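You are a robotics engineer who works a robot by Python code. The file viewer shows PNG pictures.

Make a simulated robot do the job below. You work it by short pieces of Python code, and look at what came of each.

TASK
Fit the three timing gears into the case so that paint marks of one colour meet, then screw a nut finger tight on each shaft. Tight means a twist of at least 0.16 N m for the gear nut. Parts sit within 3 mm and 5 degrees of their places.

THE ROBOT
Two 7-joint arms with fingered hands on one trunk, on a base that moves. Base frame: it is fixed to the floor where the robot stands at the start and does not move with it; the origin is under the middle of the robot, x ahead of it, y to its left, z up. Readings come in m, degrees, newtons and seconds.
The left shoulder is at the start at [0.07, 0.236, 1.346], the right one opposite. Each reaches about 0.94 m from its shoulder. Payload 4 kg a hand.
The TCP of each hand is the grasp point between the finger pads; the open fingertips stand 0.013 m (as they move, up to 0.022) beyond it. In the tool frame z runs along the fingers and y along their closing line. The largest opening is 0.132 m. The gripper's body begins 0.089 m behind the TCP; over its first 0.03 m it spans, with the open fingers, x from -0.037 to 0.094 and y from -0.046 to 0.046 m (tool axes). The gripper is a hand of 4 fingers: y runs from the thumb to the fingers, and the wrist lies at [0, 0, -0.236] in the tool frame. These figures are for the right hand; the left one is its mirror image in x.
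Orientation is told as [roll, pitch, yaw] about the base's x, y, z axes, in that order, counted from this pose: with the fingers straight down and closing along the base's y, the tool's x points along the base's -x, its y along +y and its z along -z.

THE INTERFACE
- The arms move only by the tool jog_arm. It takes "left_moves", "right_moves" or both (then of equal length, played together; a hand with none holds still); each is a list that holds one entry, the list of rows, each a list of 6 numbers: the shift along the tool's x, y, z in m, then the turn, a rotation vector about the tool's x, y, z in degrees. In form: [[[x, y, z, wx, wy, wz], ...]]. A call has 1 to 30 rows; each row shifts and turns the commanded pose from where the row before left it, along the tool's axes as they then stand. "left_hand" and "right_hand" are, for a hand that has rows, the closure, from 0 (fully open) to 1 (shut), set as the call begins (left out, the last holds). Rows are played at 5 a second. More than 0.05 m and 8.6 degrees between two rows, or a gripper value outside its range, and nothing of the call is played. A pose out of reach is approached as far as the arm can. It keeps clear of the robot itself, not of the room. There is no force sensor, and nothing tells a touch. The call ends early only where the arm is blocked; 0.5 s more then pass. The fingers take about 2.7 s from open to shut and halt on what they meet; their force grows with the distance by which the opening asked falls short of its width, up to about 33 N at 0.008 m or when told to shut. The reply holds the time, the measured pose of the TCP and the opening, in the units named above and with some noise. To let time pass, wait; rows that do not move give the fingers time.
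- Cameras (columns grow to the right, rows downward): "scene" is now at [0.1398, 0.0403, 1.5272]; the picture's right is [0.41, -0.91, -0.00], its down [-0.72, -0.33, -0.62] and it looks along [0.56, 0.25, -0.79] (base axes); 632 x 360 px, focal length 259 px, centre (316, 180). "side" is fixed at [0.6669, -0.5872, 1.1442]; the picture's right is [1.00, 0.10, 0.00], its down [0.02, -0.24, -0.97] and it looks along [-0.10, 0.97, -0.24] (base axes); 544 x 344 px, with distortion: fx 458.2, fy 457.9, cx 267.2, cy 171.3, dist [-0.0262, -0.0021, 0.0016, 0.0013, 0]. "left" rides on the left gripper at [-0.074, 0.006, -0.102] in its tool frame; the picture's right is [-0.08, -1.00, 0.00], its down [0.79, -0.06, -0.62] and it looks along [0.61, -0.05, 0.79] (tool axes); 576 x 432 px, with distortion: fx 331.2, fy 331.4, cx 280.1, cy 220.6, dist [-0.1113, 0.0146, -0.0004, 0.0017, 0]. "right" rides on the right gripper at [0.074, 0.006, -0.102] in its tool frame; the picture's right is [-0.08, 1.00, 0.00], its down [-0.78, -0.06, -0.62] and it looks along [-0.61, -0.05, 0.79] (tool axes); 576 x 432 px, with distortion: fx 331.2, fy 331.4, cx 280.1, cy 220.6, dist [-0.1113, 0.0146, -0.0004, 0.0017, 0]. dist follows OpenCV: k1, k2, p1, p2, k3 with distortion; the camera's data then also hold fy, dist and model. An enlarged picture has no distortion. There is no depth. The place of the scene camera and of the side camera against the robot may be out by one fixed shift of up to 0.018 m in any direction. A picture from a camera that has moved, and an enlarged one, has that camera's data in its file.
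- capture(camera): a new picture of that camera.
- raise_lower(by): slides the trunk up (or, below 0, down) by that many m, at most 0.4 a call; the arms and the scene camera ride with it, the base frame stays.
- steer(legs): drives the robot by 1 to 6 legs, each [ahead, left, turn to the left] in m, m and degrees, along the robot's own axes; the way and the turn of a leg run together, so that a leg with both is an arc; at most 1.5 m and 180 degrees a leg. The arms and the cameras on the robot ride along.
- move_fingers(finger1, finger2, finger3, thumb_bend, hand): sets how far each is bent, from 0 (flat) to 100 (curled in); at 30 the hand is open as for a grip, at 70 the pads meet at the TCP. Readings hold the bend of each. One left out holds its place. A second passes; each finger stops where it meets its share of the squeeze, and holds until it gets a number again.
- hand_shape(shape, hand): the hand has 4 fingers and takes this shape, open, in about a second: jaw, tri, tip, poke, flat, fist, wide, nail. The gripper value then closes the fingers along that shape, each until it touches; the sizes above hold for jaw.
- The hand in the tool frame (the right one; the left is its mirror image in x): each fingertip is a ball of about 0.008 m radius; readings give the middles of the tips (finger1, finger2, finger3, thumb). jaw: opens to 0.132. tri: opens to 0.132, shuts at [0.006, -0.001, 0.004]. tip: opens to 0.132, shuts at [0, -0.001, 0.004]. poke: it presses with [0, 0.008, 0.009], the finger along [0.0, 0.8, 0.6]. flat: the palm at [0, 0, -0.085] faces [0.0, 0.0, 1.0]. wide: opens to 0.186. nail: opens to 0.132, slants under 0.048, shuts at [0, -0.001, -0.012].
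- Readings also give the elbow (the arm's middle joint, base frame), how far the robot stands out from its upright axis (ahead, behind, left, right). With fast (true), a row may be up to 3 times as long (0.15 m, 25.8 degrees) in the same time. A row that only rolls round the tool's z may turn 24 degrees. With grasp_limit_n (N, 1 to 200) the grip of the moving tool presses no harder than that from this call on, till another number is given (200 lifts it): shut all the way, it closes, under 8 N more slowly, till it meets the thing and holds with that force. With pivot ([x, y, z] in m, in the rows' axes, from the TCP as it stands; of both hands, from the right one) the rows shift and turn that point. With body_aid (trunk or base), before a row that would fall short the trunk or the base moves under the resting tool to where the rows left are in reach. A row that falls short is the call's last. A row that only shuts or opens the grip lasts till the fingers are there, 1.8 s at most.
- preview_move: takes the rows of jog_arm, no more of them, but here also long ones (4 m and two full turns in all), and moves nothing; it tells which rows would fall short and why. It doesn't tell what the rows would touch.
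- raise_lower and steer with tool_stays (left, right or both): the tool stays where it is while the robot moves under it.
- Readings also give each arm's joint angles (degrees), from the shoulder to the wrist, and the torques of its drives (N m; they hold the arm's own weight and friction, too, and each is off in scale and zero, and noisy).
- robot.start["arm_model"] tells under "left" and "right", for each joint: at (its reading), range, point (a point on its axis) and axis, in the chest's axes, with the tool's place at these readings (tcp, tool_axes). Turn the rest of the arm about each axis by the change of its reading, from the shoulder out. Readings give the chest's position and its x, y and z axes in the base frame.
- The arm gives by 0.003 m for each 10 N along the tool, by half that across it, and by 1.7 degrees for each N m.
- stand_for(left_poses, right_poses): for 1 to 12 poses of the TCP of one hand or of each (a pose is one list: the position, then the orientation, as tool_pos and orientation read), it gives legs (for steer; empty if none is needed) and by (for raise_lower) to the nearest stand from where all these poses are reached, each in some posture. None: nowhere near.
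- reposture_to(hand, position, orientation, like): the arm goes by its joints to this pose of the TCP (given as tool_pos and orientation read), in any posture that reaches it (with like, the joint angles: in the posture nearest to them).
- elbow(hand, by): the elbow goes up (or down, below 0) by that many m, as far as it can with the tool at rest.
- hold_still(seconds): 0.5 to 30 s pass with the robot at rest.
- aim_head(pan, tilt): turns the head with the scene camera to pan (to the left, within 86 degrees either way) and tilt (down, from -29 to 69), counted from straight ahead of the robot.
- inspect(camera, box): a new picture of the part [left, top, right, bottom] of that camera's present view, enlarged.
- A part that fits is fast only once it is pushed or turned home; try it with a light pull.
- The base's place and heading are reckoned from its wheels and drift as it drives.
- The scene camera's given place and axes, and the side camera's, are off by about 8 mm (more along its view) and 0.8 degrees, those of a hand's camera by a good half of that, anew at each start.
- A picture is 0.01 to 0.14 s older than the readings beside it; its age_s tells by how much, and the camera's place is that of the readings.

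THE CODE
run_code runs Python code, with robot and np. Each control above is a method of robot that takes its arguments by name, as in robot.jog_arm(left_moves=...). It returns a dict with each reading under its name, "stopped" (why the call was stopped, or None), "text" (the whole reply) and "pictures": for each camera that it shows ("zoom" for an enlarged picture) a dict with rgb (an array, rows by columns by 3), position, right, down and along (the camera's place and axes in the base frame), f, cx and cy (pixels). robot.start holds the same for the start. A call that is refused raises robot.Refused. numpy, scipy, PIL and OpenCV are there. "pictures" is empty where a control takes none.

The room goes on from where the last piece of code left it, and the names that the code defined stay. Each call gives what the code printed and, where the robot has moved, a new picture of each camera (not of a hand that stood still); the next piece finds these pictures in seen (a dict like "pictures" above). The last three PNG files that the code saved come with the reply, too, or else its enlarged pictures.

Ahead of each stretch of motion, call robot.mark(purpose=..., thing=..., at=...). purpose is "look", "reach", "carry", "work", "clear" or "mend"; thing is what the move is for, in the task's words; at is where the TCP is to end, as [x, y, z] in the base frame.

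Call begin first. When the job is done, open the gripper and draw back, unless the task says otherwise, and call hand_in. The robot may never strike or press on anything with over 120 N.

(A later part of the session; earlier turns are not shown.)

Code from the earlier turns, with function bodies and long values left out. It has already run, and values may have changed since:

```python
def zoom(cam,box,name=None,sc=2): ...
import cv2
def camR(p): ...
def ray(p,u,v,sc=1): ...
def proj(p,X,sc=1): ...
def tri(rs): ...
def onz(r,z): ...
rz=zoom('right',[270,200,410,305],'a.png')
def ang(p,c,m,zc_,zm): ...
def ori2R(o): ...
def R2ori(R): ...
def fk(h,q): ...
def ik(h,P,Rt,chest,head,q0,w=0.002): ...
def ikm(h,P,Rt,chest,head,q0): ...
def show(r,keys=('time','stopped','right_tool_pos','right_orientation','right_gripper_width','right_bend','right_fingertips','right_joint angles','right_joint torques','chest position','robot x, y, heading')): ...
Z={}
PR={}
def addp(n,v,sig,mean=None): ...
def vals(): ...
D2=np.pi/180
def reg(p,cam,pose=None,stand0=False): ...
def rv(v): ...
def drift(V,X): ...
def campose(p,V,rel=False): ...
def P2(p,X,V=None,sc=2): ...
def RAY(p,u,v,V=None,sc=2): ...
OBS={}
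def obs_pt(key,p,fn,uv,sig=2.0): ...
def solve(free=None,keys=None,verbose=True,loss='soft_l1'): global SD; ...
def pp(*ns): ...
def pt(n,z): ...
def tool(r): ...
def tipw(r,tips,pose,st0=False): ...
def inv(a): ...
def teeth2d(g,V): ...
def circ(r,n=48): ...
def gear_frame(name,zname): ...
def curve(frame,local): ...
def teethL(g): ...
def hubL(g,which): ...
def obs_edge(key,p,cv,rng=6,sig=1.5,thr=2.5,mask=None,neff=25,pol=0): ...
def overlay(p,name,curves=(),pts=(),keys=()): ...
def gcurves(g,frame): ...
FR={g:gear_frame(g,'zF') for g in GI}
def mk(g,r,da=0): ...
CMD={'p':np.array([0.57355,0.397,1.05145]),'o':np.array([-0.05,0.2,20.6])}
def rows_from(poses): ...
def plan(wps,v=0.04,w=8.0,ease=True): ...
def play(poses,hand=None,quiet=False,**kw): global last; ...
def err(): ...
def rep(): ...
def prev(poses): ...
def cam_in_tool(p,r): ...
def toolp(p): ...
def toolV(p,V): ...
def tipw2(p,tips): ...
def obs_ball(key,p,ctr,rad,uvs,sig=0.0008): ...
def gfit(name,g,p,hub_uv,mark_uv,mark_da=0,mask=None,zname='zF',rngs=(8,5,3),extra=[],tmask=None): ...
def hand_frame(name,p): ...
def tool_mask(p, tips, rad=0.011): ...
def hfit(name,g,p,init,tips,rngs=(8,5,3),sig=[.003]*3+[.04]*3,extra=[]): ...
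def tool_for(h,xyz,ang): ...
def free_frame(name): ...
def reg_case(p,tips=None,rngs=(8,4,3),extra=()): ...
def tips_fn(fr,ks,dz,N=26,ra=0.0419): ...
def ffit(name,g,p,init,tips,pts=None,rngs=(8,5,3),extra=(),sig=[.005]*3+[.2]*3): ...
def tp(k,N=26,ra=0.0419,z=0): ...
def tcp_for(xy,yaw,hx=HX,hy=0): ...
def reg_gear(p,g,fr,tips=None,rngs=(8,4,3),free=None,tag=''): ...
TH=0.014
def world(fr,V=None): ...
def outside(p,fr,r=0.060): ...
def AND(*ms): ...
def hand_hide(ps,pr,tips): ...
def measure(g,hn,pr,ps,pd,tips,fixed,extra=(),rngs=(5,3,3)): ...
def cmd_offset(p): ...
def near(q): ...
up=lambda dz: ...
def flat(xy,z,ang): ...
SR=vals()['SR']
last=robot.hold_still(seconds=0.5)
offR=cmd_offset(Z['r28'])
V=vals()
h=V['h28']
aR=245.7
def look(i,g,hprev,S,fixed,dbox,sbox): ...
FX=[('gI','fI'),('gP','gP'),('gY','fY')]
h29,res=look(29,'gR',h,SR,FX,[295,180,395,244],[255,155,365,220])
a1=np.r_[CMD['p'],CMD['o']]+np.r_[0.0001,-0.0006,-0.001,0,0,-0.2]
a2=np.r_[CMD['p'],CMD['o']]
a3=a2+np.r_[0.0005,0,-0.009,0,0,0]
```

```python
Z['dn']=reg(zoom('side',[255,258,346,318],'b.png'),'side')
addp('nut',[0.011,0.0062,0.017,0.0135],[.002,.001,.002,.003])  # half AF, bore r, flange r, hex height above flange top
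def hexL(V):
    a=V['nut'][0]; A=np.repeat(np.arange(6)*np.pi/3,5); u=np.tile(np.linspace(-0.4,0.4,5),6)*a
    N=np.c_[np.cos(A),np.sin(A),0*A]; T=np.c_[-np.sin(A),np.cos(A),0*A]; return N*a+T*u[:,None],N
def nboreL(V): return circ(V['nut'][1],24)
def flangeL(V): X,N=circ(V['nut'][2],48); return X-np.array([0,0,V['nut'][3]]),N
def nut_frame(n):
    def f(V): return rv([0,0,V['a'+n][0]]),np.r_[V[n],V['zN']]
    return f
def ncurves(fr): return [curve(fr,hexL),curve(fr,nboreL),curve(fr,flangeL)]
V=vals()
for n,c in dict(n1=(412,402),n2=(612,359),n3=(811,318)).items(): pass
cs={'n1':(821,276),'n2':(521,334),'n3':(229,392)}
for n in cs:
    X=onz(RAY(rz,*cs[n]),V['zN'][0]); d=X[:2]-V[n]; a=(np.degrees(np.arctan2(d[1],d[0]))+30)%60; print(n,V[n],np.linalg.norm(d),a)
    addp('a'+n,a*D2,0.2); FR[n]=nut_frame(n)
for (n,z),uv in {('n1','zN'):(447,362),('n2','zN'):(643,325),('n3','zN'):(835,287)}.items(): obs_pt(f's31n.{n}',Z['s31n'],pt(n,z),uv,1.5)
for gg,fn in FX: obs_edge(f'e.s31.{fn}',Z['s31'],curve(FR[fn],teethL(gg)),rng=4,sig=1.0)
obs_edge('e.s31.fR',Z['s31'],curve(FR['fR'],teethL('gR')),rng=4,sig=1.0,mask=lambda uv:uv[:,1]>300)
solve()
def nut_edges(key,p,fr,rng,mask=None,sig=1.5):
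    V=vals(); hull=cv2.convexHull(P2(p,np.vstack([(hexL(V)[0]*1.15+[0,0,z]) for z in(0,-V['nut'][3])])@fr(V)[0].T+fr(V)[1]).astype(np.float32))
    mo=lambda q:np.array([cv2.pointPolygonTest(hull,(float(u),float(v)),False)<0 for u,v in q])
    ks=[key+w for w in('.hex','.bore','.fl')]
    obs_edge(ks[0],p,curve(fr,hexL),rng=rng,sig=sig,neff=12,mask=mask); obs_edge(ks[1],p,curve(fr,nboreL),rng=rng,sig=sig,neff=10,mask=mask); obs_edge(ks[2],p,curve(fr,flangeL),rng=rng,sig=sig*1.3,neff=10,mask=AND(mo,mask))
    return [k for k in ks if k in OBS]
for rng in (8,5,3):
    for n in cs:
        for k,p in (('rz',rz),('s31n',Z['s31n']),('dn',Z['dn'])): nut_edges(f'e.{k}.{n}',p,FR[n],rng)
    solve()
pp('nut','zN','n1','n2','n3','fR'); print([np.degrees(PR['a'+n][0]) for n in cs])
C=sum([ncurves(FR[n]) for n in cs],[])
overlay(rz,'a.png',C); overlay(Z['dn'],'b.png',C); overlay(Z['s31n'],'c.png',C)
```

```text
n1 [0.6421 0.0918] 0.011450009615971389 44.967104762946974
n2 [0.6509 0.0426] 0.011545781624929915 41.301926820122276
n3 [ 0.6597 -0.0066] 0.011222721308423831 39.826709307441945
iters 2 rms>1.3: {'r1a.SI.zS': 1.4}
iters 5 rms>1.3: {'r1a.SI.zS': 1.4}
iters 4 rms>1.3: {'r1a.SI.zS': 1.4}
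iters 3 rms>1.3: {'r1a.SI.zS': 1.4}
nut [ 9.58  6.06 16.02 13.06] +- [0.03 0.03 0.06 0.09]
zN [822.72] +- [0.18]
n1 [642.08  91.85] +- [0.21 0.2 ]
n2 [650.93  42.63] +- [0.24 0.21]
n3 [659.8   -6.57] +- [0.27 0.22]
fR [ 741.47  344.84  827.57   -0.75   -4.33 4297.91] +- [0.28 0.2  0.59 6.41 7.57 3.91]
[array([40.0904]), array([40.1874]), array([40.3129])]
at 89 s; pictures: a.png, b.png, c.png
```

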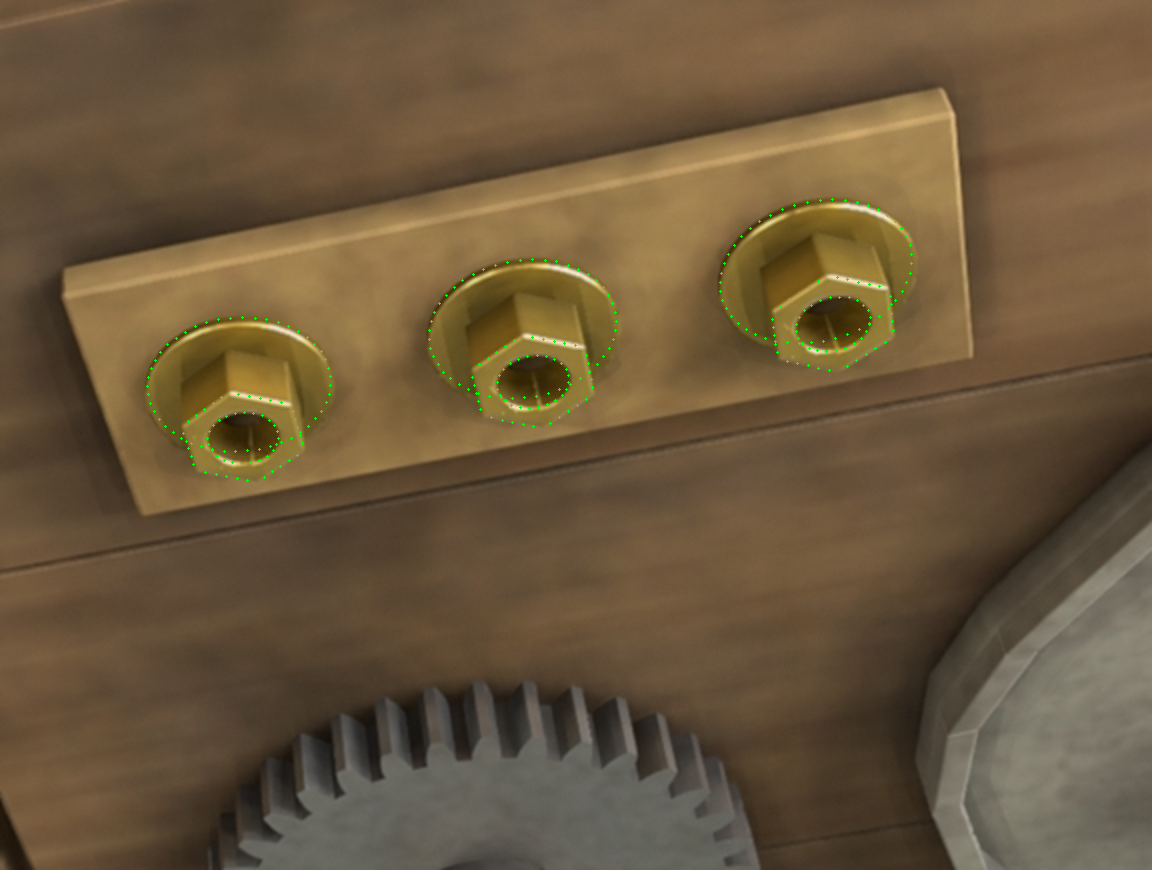

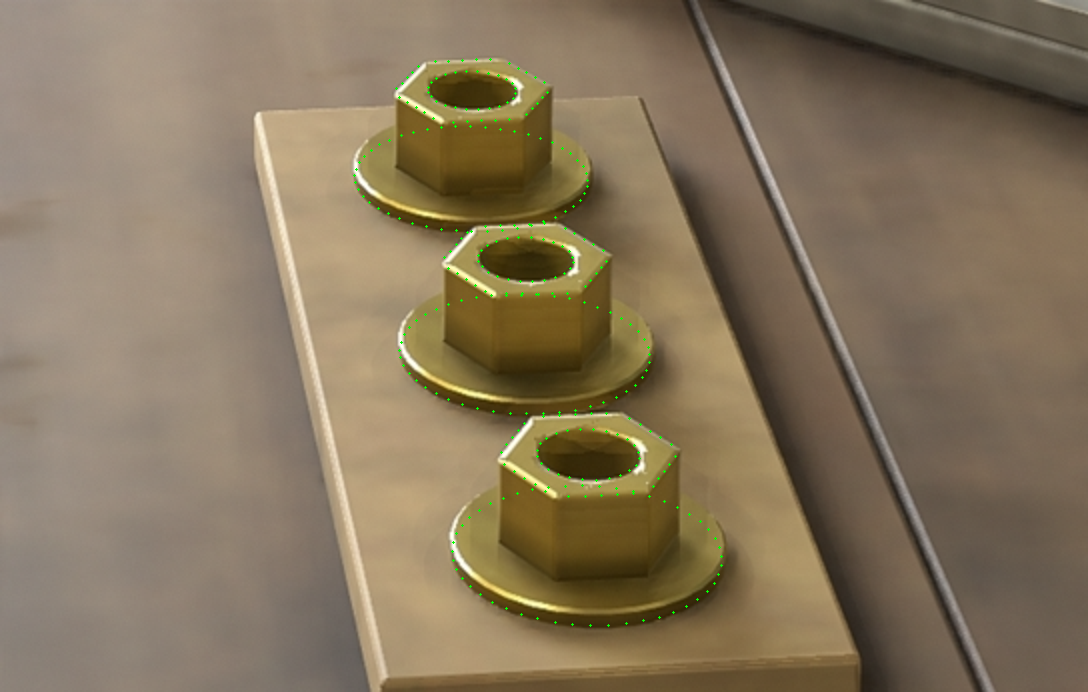

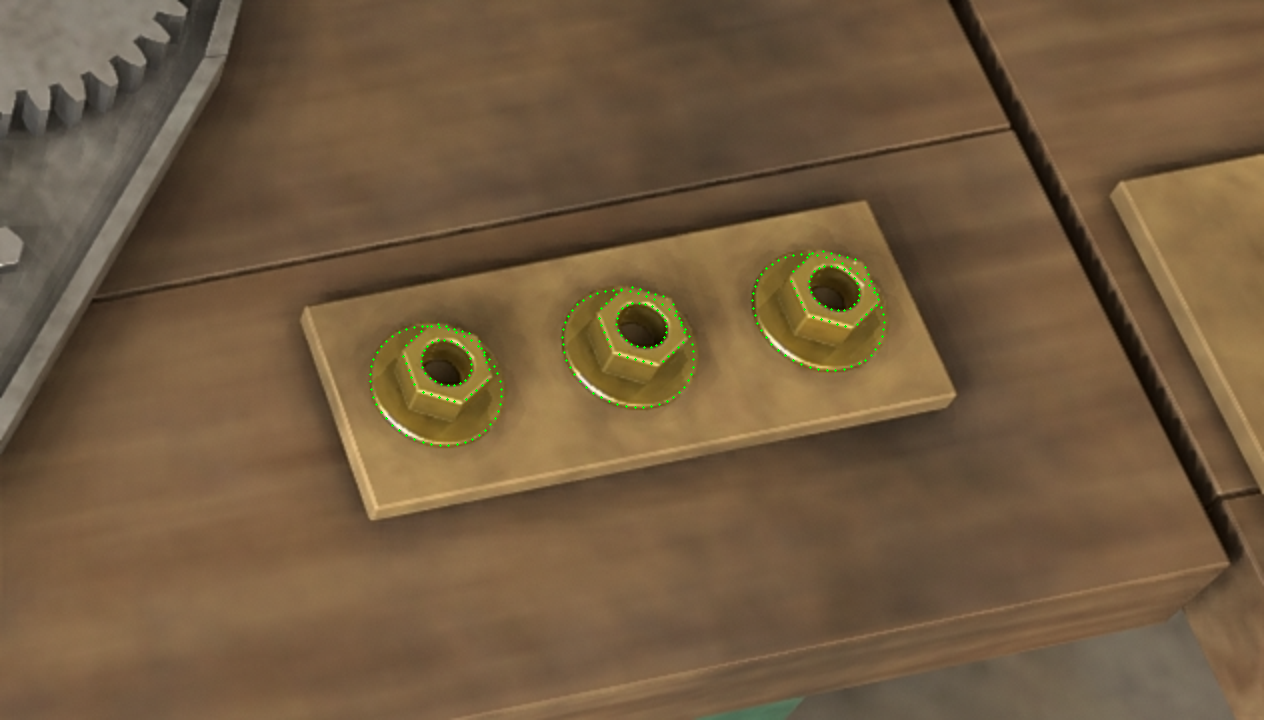

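```python
V=vals(); n1=V['n1']; yaw=130.2
robot.mark(purpose='reach',thing='first gear nut',at=[float(n1[0]),float(n1[1]),0.8245])
last=robot.hand_shape(shape='jaw',hand='right')
ps=plan([[0.70,0.25,0.886,184],[n1[0]+0.003,n1[1]+0.012,0.868,yaw+4],[*n1,0.848,yaw],[*n1,0.831,yaw]],v=0.028,w=8); prev(ps)
r=play(ps,hand=0.74)
last=robot.hold_still(seconds=0.5); rep()
Z['r32']=reg(zoom('right',[180,90,380,260],'a.png'),'right','p32')
Z['d32']=reg(zoom('side',[250,235,341,295],'b.png'),'side')
overlay(Z['r32'],'a.png',ncurves(FR['n1']))
```

```text
13 rows: every row is in reach
right fingertips at the last pose, as now bent (base frame): [[0.603, 0.027, 0.826], [0.587, 0.044, 0.826], [0.571, 0.061, 0.827], [0.699, 0.139, 0.827]]
t 94.0 pos [0.6433, 0.0913, 0.8327] [-0.2, -0.1, 130.3] err mm [ 1.2 -0.5  1.7] [-0.2 -0.1  0.1] w 0.0339
  tips [[0.0233, 0.0249, 0.0043], [0.0003, 0.025, 0.0053], [-0.0232, 0.0255, 0.0054], [-0.0005, -0.0275, 0.0044]] bend [60.0, 60.0, 60.0, 60.0]
  q [83.6, 62.3, -124.1, 116.5, -54.2, -19.6, -61.0] tau [12.71, 2.66, 6.92, 2.41, -0.1, 0.11, -0.09] chest z 1.3452
t 94.5 pos [0.6433, 0.0912, 0.8327] [-0.2, -0.1, 130.3] err mm [ 1.2 -0.6  1.7] [-0.2 -0.1  0.1] w 0.0339
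  tips [[0.0233, 0.0249, 0.0043], [0.0003, 0.025, 0.0053], [-0.0232, 0.0255, 0.0054], [-0.0005, -0.0275, 0.0044]] bend [60.0, 60.0, 60.0, 60.0]
  q [83.6, 62.4, -124.1, 116.5, -54.2, -19.6, -61.0] tau [13.11, 3.35, 6.88, 2.51, -0.11, 0.19, -0.15] chest z 1.3453
at 95 s; pictures: scene, right, side, b.png, a.png
```

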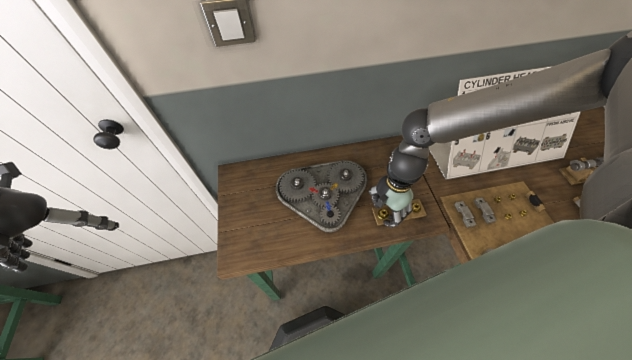

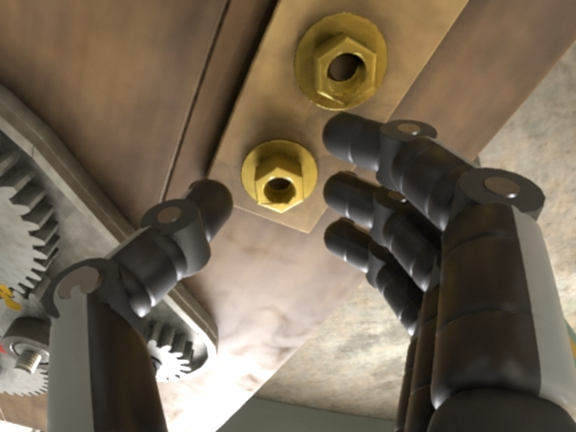

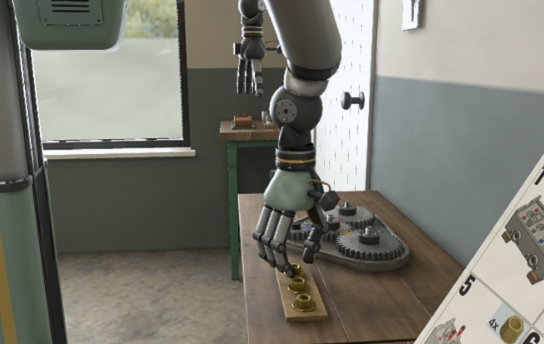

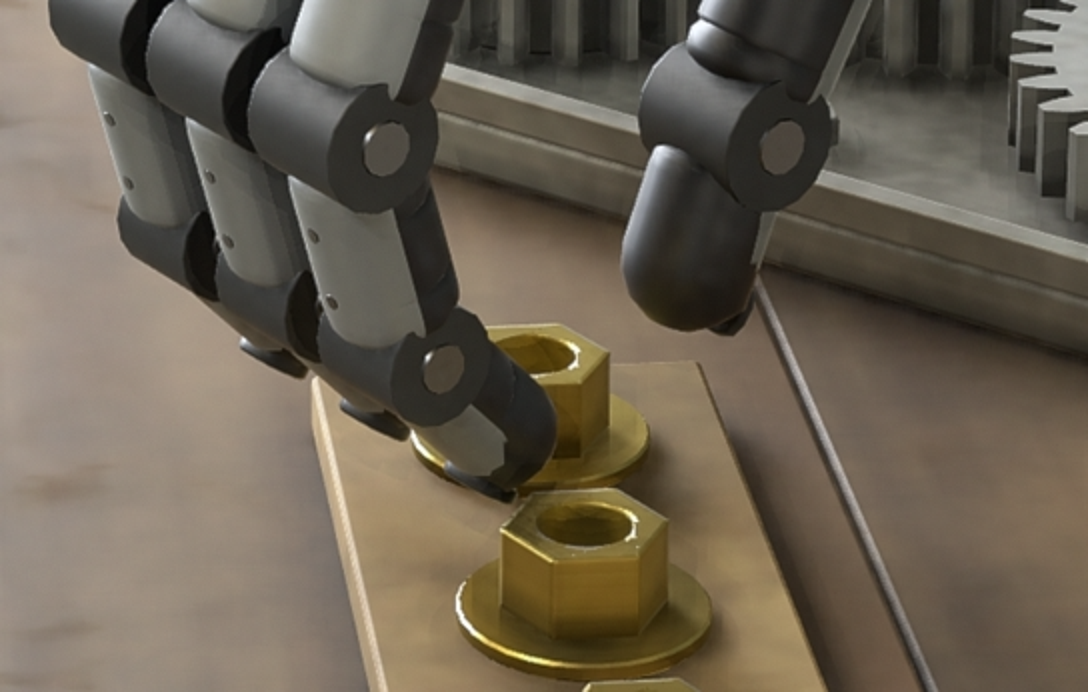

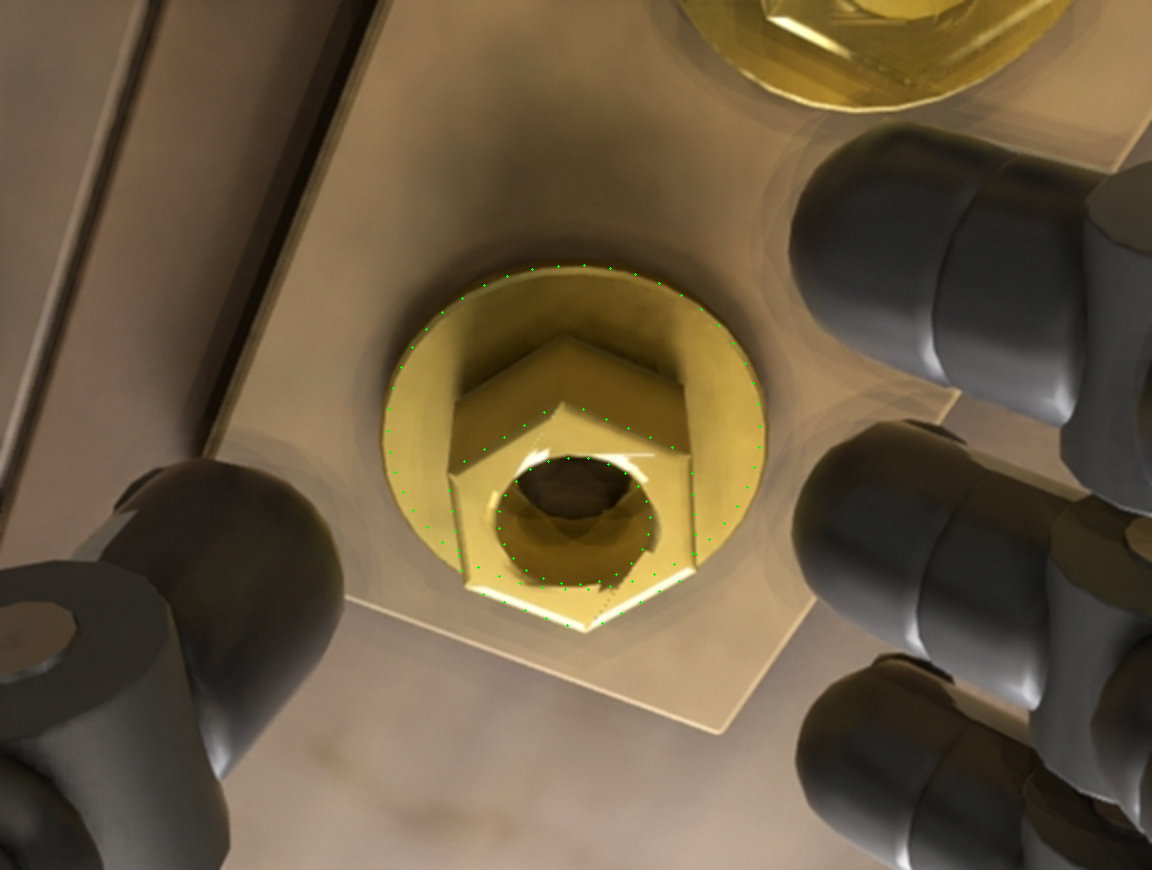

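```python
def reg_nut(p,fr,tips,free,rngs=(10,6,4),tag=''):
    m=tool_mask(p,tips) if tips is not None else None
    for rng in rngs:
        ks=nut_edges(f'e.{p["pose"]}.{tag}',p,fr,rng,mask=m,sig=2.5); solve(free=free,keys=ks,verbose=False)
    return ks
reg_nut(Z['r32'],FR['n1'],last['right_fingertips'],['p32'],tag='n1')
V=vals(); t,R=toolV(Z['r32'],V); gt=R.T@(np.r_[V['n1'],V['zN']]-t); print('nut in tool',gt,t)
d=R@(gt-np.array([0,0,0.0018])); print(d); assert np.linalg.norm(d)<0.012
tg=np.r_[CMD['p'][:2]+0.5*d[:2],0.8235]
r=play(plan([[*tg,yaw]],v=0.003))
q=np.r_[CMD['p'],CMD['o']]
r=play([q],hand=1.0,grasp_limit_n=15)
for i in range(2): last=robot.hold_still(seconds=0.6); rep()
Z['r33']=reg(zoom('right',[180,90,380,260],'a.png'),'right','p33')
Z['d33']=reg(zoom('side',[250,235,341,295],'b.png'),'side')
```

```text
nut in tool [-0.001   0.0003  0.0108] [0.6429 0.0912 0.8336]
[-0.0009  0.0006 -0.009 ]
t 95.6 pos [0.6422, 0.0905, 0.8253] [-0.1, -0.1, 130.3] err mm [ 0.5 -1.7  1.8] [-0.1 -0.1  0.1] w 0.0342
  tips [[0.0233, 0.0249, 0.0043], [0.0003, 0.025, 0.0053], [-0.0232, 0.0255, 0.0054], [-0.0005, -0.0275, 0.0044]] bend [60.0, 60.0, 60.0, 60.0]
  q [82.6, 61.9, -124.2, 115.6, -53.2, -19.9, -61.5] tau [13.55, 2.77, 6.7, 2.77, -0.18, 0.1, -0.09] chest z 1.3453
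t 96.9 pos [0.6421, 0.0908, 0.8252] [-0.1, -0.1, 130.3] err mm [ 0.4 -1.4  1.7] [-0.1 -0.1  0.1] w 0.0148
  tips [[0.0227, 0.0123, 0.0049], [0.0001, 0.0183, 0.005], [-0.0226, 0.01, 0.0048], [-0.0001, -0.0184, 0.0028]] bend [67.0, 64.0, 69.0, 65.0]
  q [82.6, 61.8, -124.2, 115.6, -53.2, -19.9, -61.4] tau [12.87, 2.78, 6.76, 2.54, -0.06, 0.11, -0.09] chest z 1.3452
t 97.5 pos [0.6421, 0.0909, 0.8252] [-0.2, -0.1, 130.3] err mm [ 0.4 -1.3  1.7] [-0.2 -0.1  0.1] w 0.0113
  tips [[0.0231, 0.0067, 0.0054], [0.0, 0.017, 0.005], [-0.0231, 0.0052, 0.0052], [-0.0001, -0.0184, 0.0028]] bend [71.0, 64.0, 71.0, 65.0]
  q [82.6, 61.8, -124.2, 115.7, -53.2, -19.9, -61.4] tau [12.98, 2.85, 6.75, 2.48, -0.05, 0.17, -0.14] chest z 1.3452
t 98.1 pos [0.6444, 0.0925, 0.8251] [-0.2, -0.1, 130.3] err mm [2.7 0.3 1.6] [-0.2 -0.1  0.1] w 0.0088
  tips [[0.0225, -0.0003, 0.0023], [0.0, 0.0181, 0.0052], [-0.0229, -0.0025, 0.0019], [-0.0004, -0.0127, 0.0019]] bend [74.0, 64.0, 75.0, 66.0]
  q [82.6, 61.8, -124.1, 115.7, -53.2, -19.9, -61.4] tau [11.96, 3.75, 5.25, 3.02, -0.73, 0.41, -0.12] chest z 1.3453
at 98 s; pictures: scene, right, side, a.png, b.png
```

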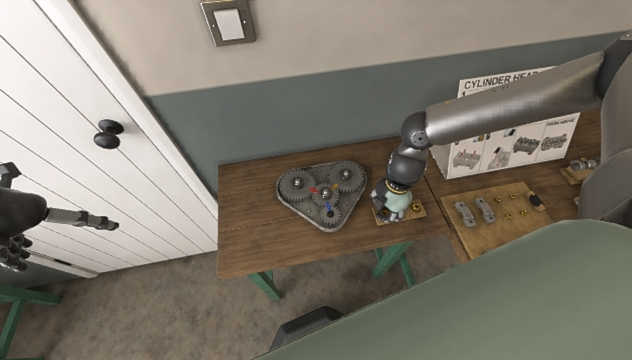

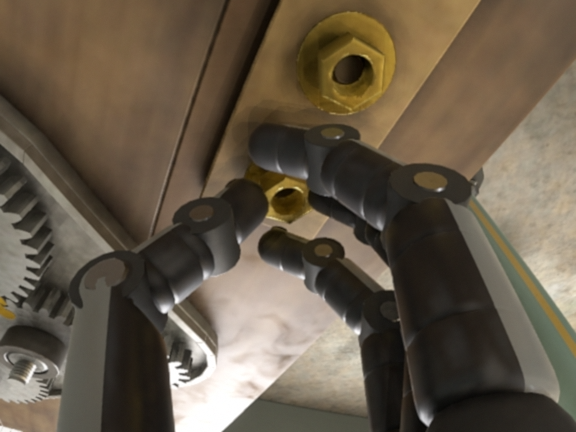

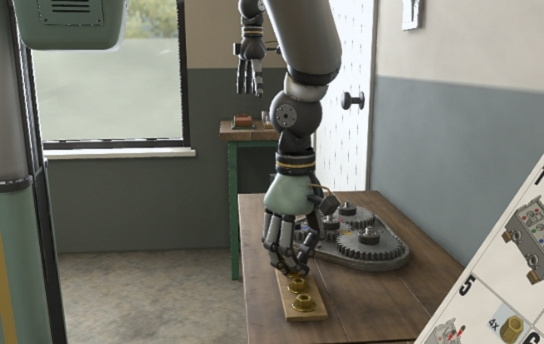

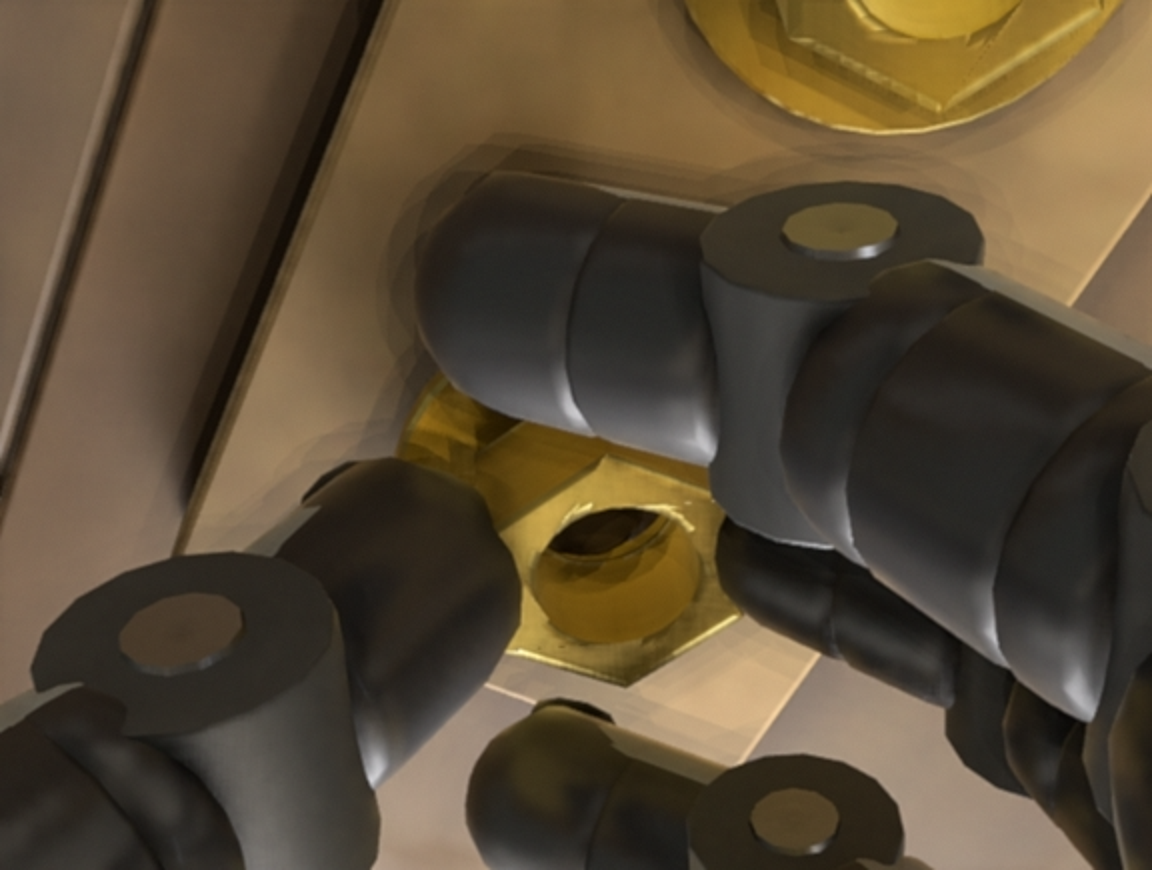

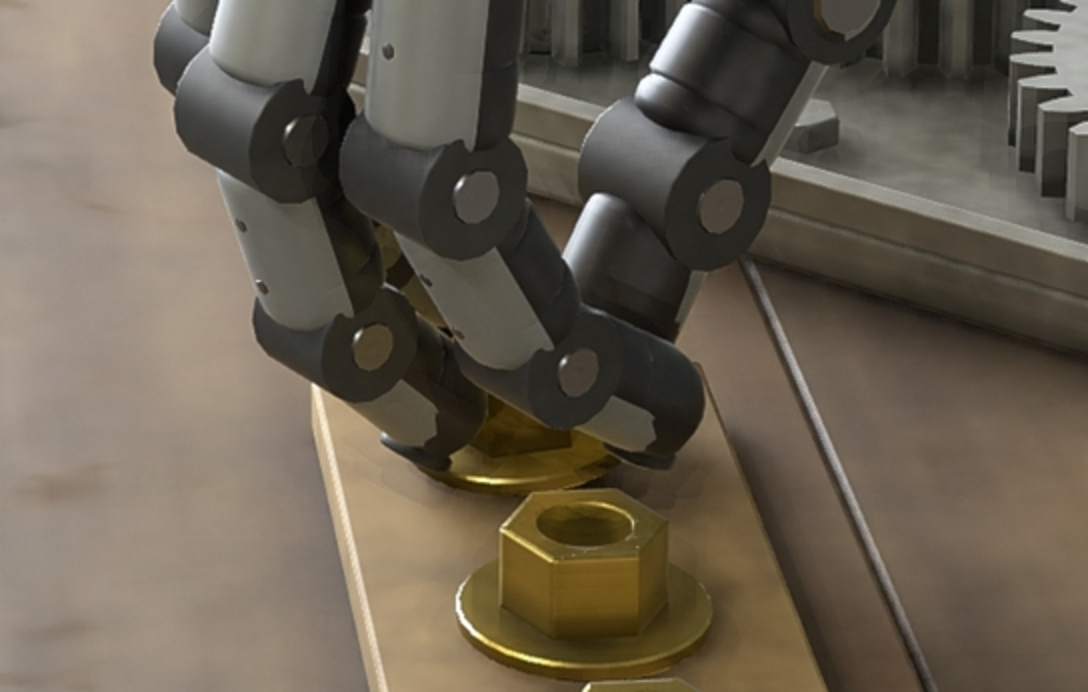

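```python
robot.mark(purpose='mend',thing='first gear nut',at=[float(n1[0]),float(n1[1]),0.825])
last=robot.move_fingers(finger1=45,finger2=59,finger3=45,thumb_bend=60,hand='right'); rep()
Z['r34']=reg(zoom('right',[180,90,380,260],'a.png'),'right','p34')
Z['d34']=reg(zoom('side',[250,235,341,295],'b.png'),'side')
overlay(Z['r34'],'a.png',ncurves(FR['n1'])+ncurves(FR['n2']))
```

```text
t 99.4 pos [0.641, 0.091, 0.8238] [-0.2, -0.1, 130.3] err mm [-0.7 -1.2  0.3] [-0.2 -0.1  0.1] w 0.0368
  tips [[0.0229, 0.0198, 0.0068], [0.0006, 0.0253, 0.0064], [-0.0231, 0.0178, 0.0065], [0.0004, -0.0258, 0.0032]] bend [62.0, 59.0, 64.0, 60.0]
  q [82.5, 61.8, -124.2, 115.7, -53.2, -19.9, -61.5] tau [13.51, 2.85, 6.83, 2.53, -0.12, 0.2, -0.14] chest z 1.3453
at 99 s; pictures: scene, right, side, b.png, a.png
```

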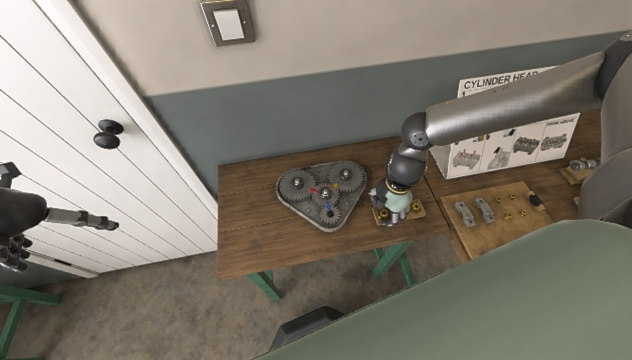

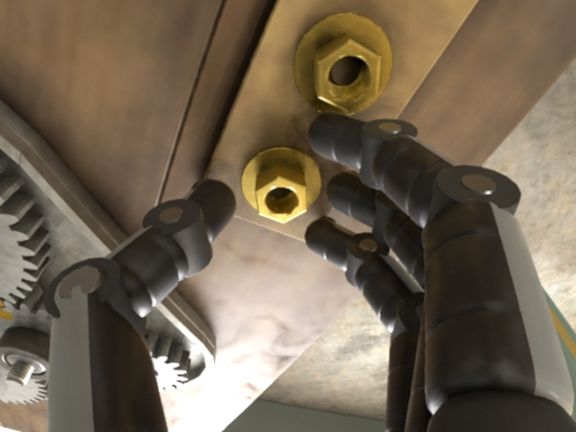

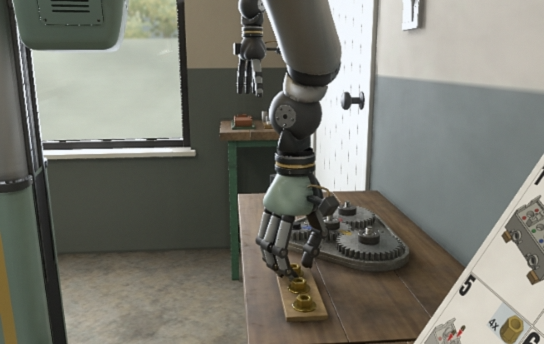

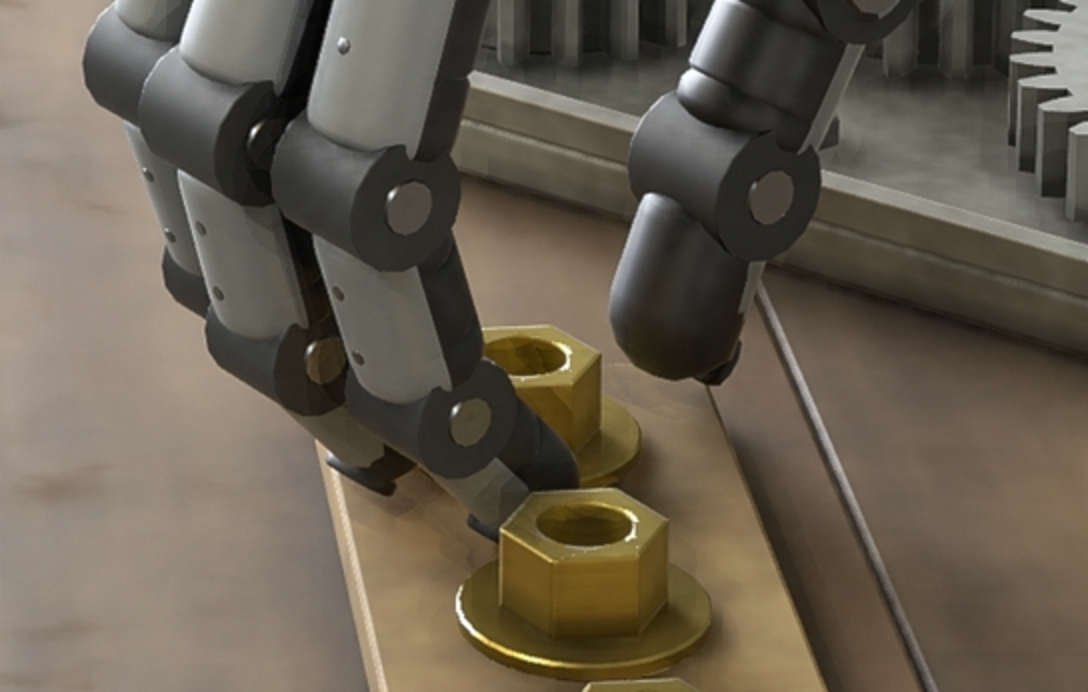

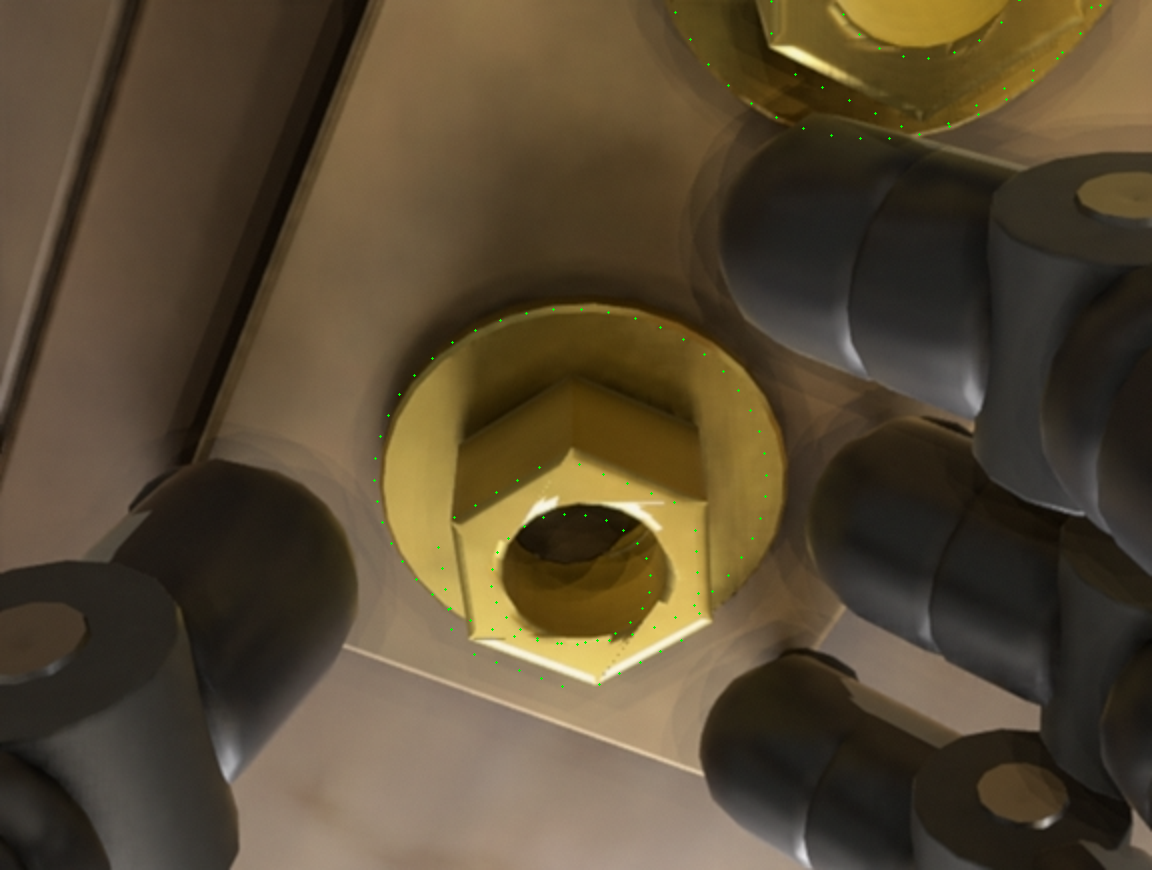

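```python
q=np.r_[CMD['p'],CMD['o']]; q1=q+np.r_[0.0003,0.0002,0.001,0,0,0]
r=play([q1,q1,q1,q1,q1])
last=robot.move_fingers(finger2=68,thumb_bend=66,hand='right'); rep()
for i in range(2): last=robot.hold_still(seconds=0.6); rep()
Z['r35']=reg(zoom('right',[180,90,380,260],'a.png'),'right','p35')
Z['d35']=reg(zoom('side',[250,235,341,295],'b.png'),'side')
```

```text
t 100.9 pos [0.6428, 0.0925, 0.8265] [-0.2, -0.1, 130.3] err mm [0.8 0.1 2. ] [-0.2 -0.1  0.1] w 0.0633
  tips [[0.0227, 0.0495, 0.0045], [0.0006, 0.0253, 0.0064], [-0.0229, 0.0483, 0.0053], [0.0004, -0.0258, 0.0032]] bend [45.0, 59.0, 46.0, 60.0]
  q [82.7, 61.8, -124.1, 116.0, -53.5, -20.0, -61.1] tau [13.13, 3.16, 6.68, 2.73, -0.1, 0.19, -0.14] chest z 1.3453
t 102.2 pos [0.6426, 0.0926, 0.8268] [-0.2, -0.1, 130.3] err mm [0.6 0.2 2.3] [-0.2 -0.1  0.1] w 0.0554
  tips [[0.0227, 0.0495, 0.0045], [-0.0007, 0.0155, 0.0065], [-0.0237, 0.0489, 0.0052], [-0.0002, -0.0166, 0.0039]] bend [45.0, 65.0, 45.0, 66.0]
  q [82.7, 61.8, -124.0, 116.0, -53.5, -20.0, -61.1] tau [13.28, 3.42, 6.62, 2.73, -0.16, 0.17, -0.12] chest z 1.3453
t 102.8 pos [0.6429, 0.0925, 0.8268] [-0.2, -0.1, 130.3] err mm [0.9 0.1 2.3] [-0.2 -0.1  0.1] w 0.0545
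  tips [[0.0227, 0.0495, 0.0045], [0.0008, 0.0154, 0.0073], [-0.0237, 0.0489, 0.0052], [-0.0002, -0.0166, 0.0039]] bend [45.0, 65.0, 45.0, 67.0]
  q [82.7, 61.9, -124.0, 116.0, -53.5, -20.0, -61.1] tau [12.33, 3.53, 6.06, 2.34, -0.33, 0.24, -0.15] chest z 1.3453
t 103.4 pos [0.6428, 0.0923, 0.8267] [-0.2, -0.1, 130.3] err mm [ 0.8 -0.1  2.2] [-0.2 -0.1  0.1] w 0.0545
  tips [[0.0227, 0.0495, 0.0045], [0.0008, 0.0154, 0.0073], [-0.0237, 0.0489, 0.0052], [-0.0002, -0.0166, 0.0039]] bend [45.0, 65.0, 45.0, 67.0]
  q [82.7, 61.9, -124.1, 116.0, -53.5, -20.0, -61.1] tau [12.49, 3.28, 6.18, 2.3, -0.34, 0.19, -0.17] chest z 1.3453
at 103 s; pictures: scene, right, side, a.png, b.png
```

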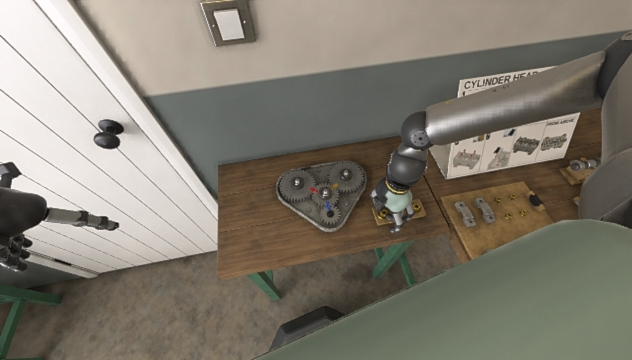

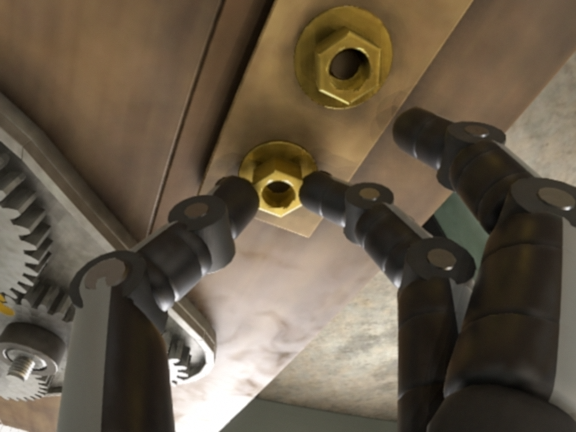

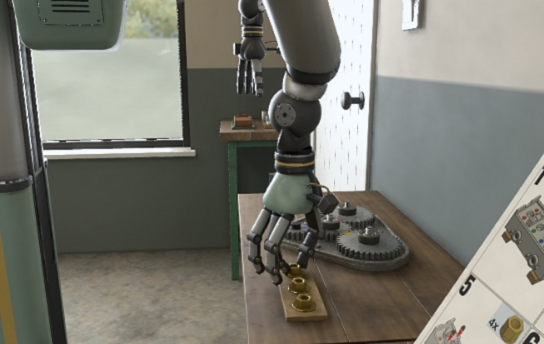

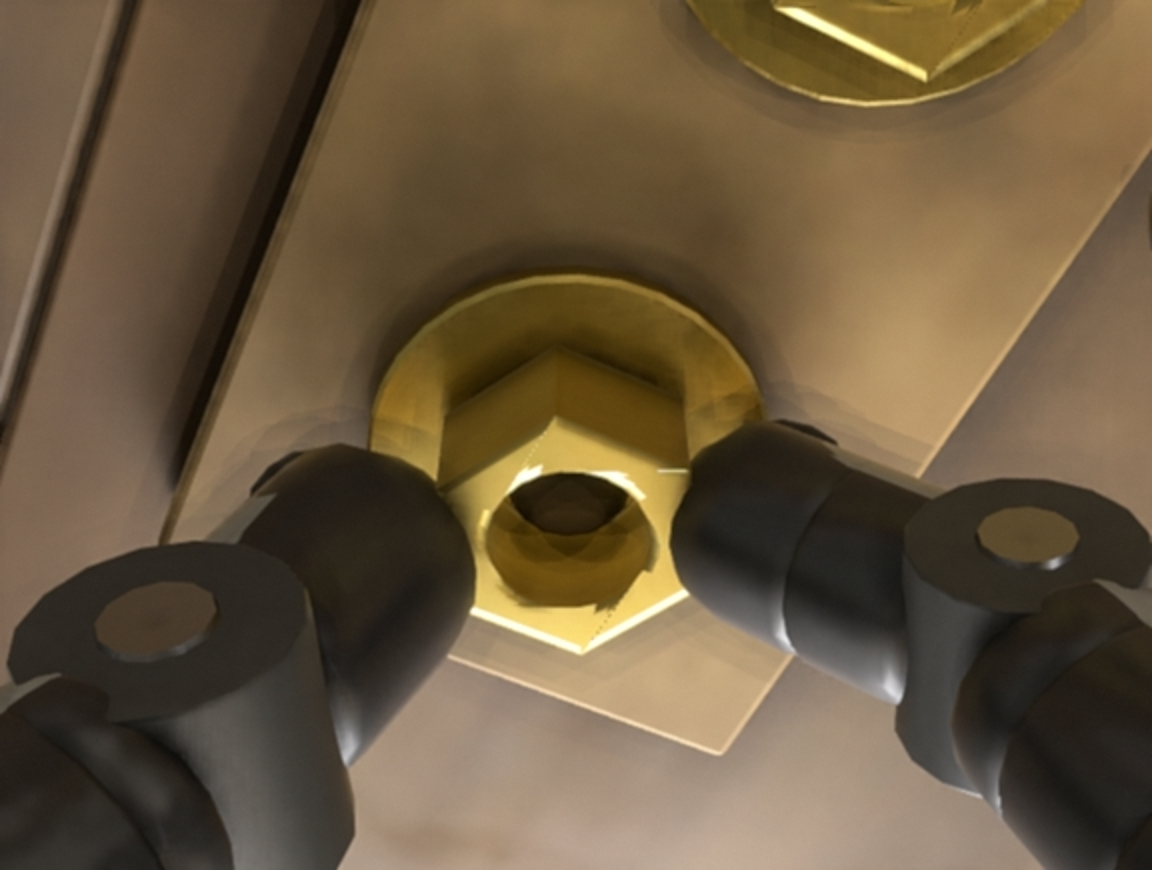

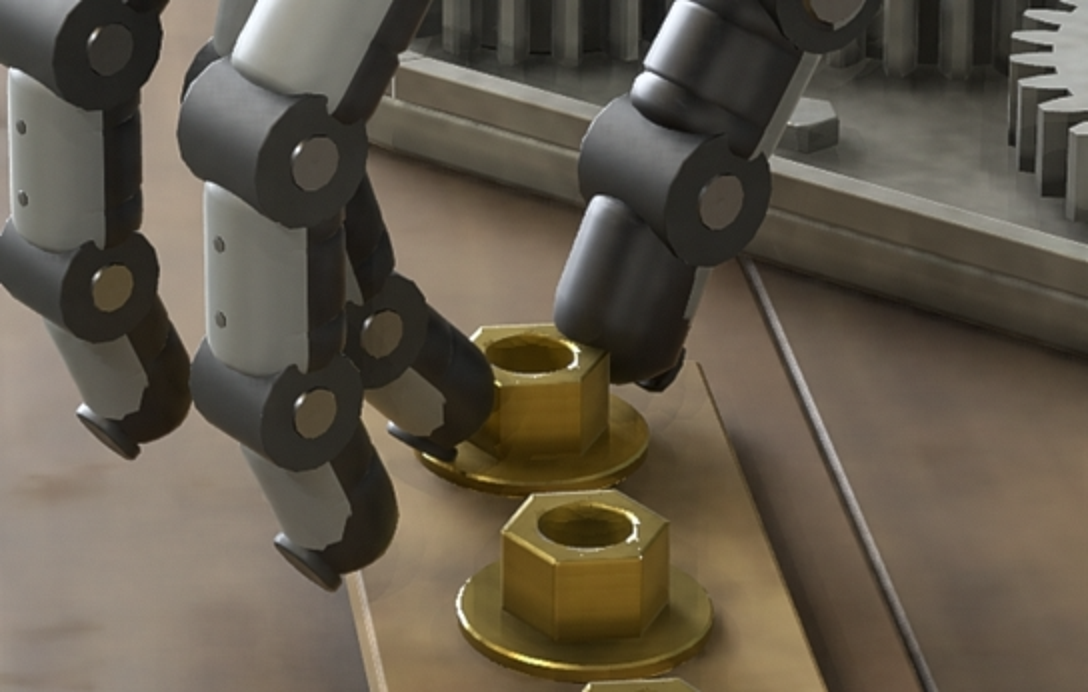

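```python
q=np.r_[CMD['p'],CMD['o']]
r=play([q+np.r_[0,0,-0.0015,0,0,0],q+np.r_[0,0,-0.003,0,0,0],q+np.r_[0,0,-0.003,0,0,0],q+np.r_[0,0,-0.003,0,0,0]])
Z['d36']=reg(zoom('side',[250,235,341,295],'c.png'),'side')
Z['r36']=reg(zoom('right',[180,90,380,260]),'right','p36')
def hand_nut(name,p,init,tips,rngs=(14,8,5,4),sig=[.003]*3+[.1]*3):
    addp(name,init,sig); FR[name]=hand_frame(name,p); ks=reg_nut(p,FR[name],tips,[name],rngs=rngs,tag=name)
    h=PR[name][0]; print(name,'in hand mm',np.round(h[:3]*1000,2),'deg',np.round(np.degrees(h[3:]),2),'+-',np.round(SD[name][:3]*1000,2),np.round(np.degrees(SD[name][3:]),2)); return h
k36=hand_nut('k36',Z['r36'],[0,0,0.002,0,0,90*D2],last['right_fingertips'])
overlay(Z['r36'],'a.png',ncurves(FR['k36']))
```

```text
t 104.7 pos [0.6418, 0.0911, 0.8253] [0.0, 0.0, 130.4] err mm [-0.2 -1.3  3.8] [0.  0.  0.2] w 0.0559
  tips [[0.0227, 0.0495, 0.0045], [-0.0002, 0.0141, 0.0044], [-0.0237, 0.0489, 0.0052], [-0.0003, -0.0185, 0.0029]] bend [45.0, 66.0, 45.0, 65.0]
  q [82.4, 61.8, -124.1, 115.6, -53.3, -19.8, -61.4] tau [12.05, 2.95, 5.61, 1.33, -0.28, -0.08, -0.11] chest z 1.3455
k36 in hand mm [ 0.68 -1.61  2.9 ] deg [-2.92 -3.44 89.93] +- [0.25 0.1  0.39] [0.78 0.76 1.57]
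at 105 s; pictures: scene, side, c.png, a.png
```

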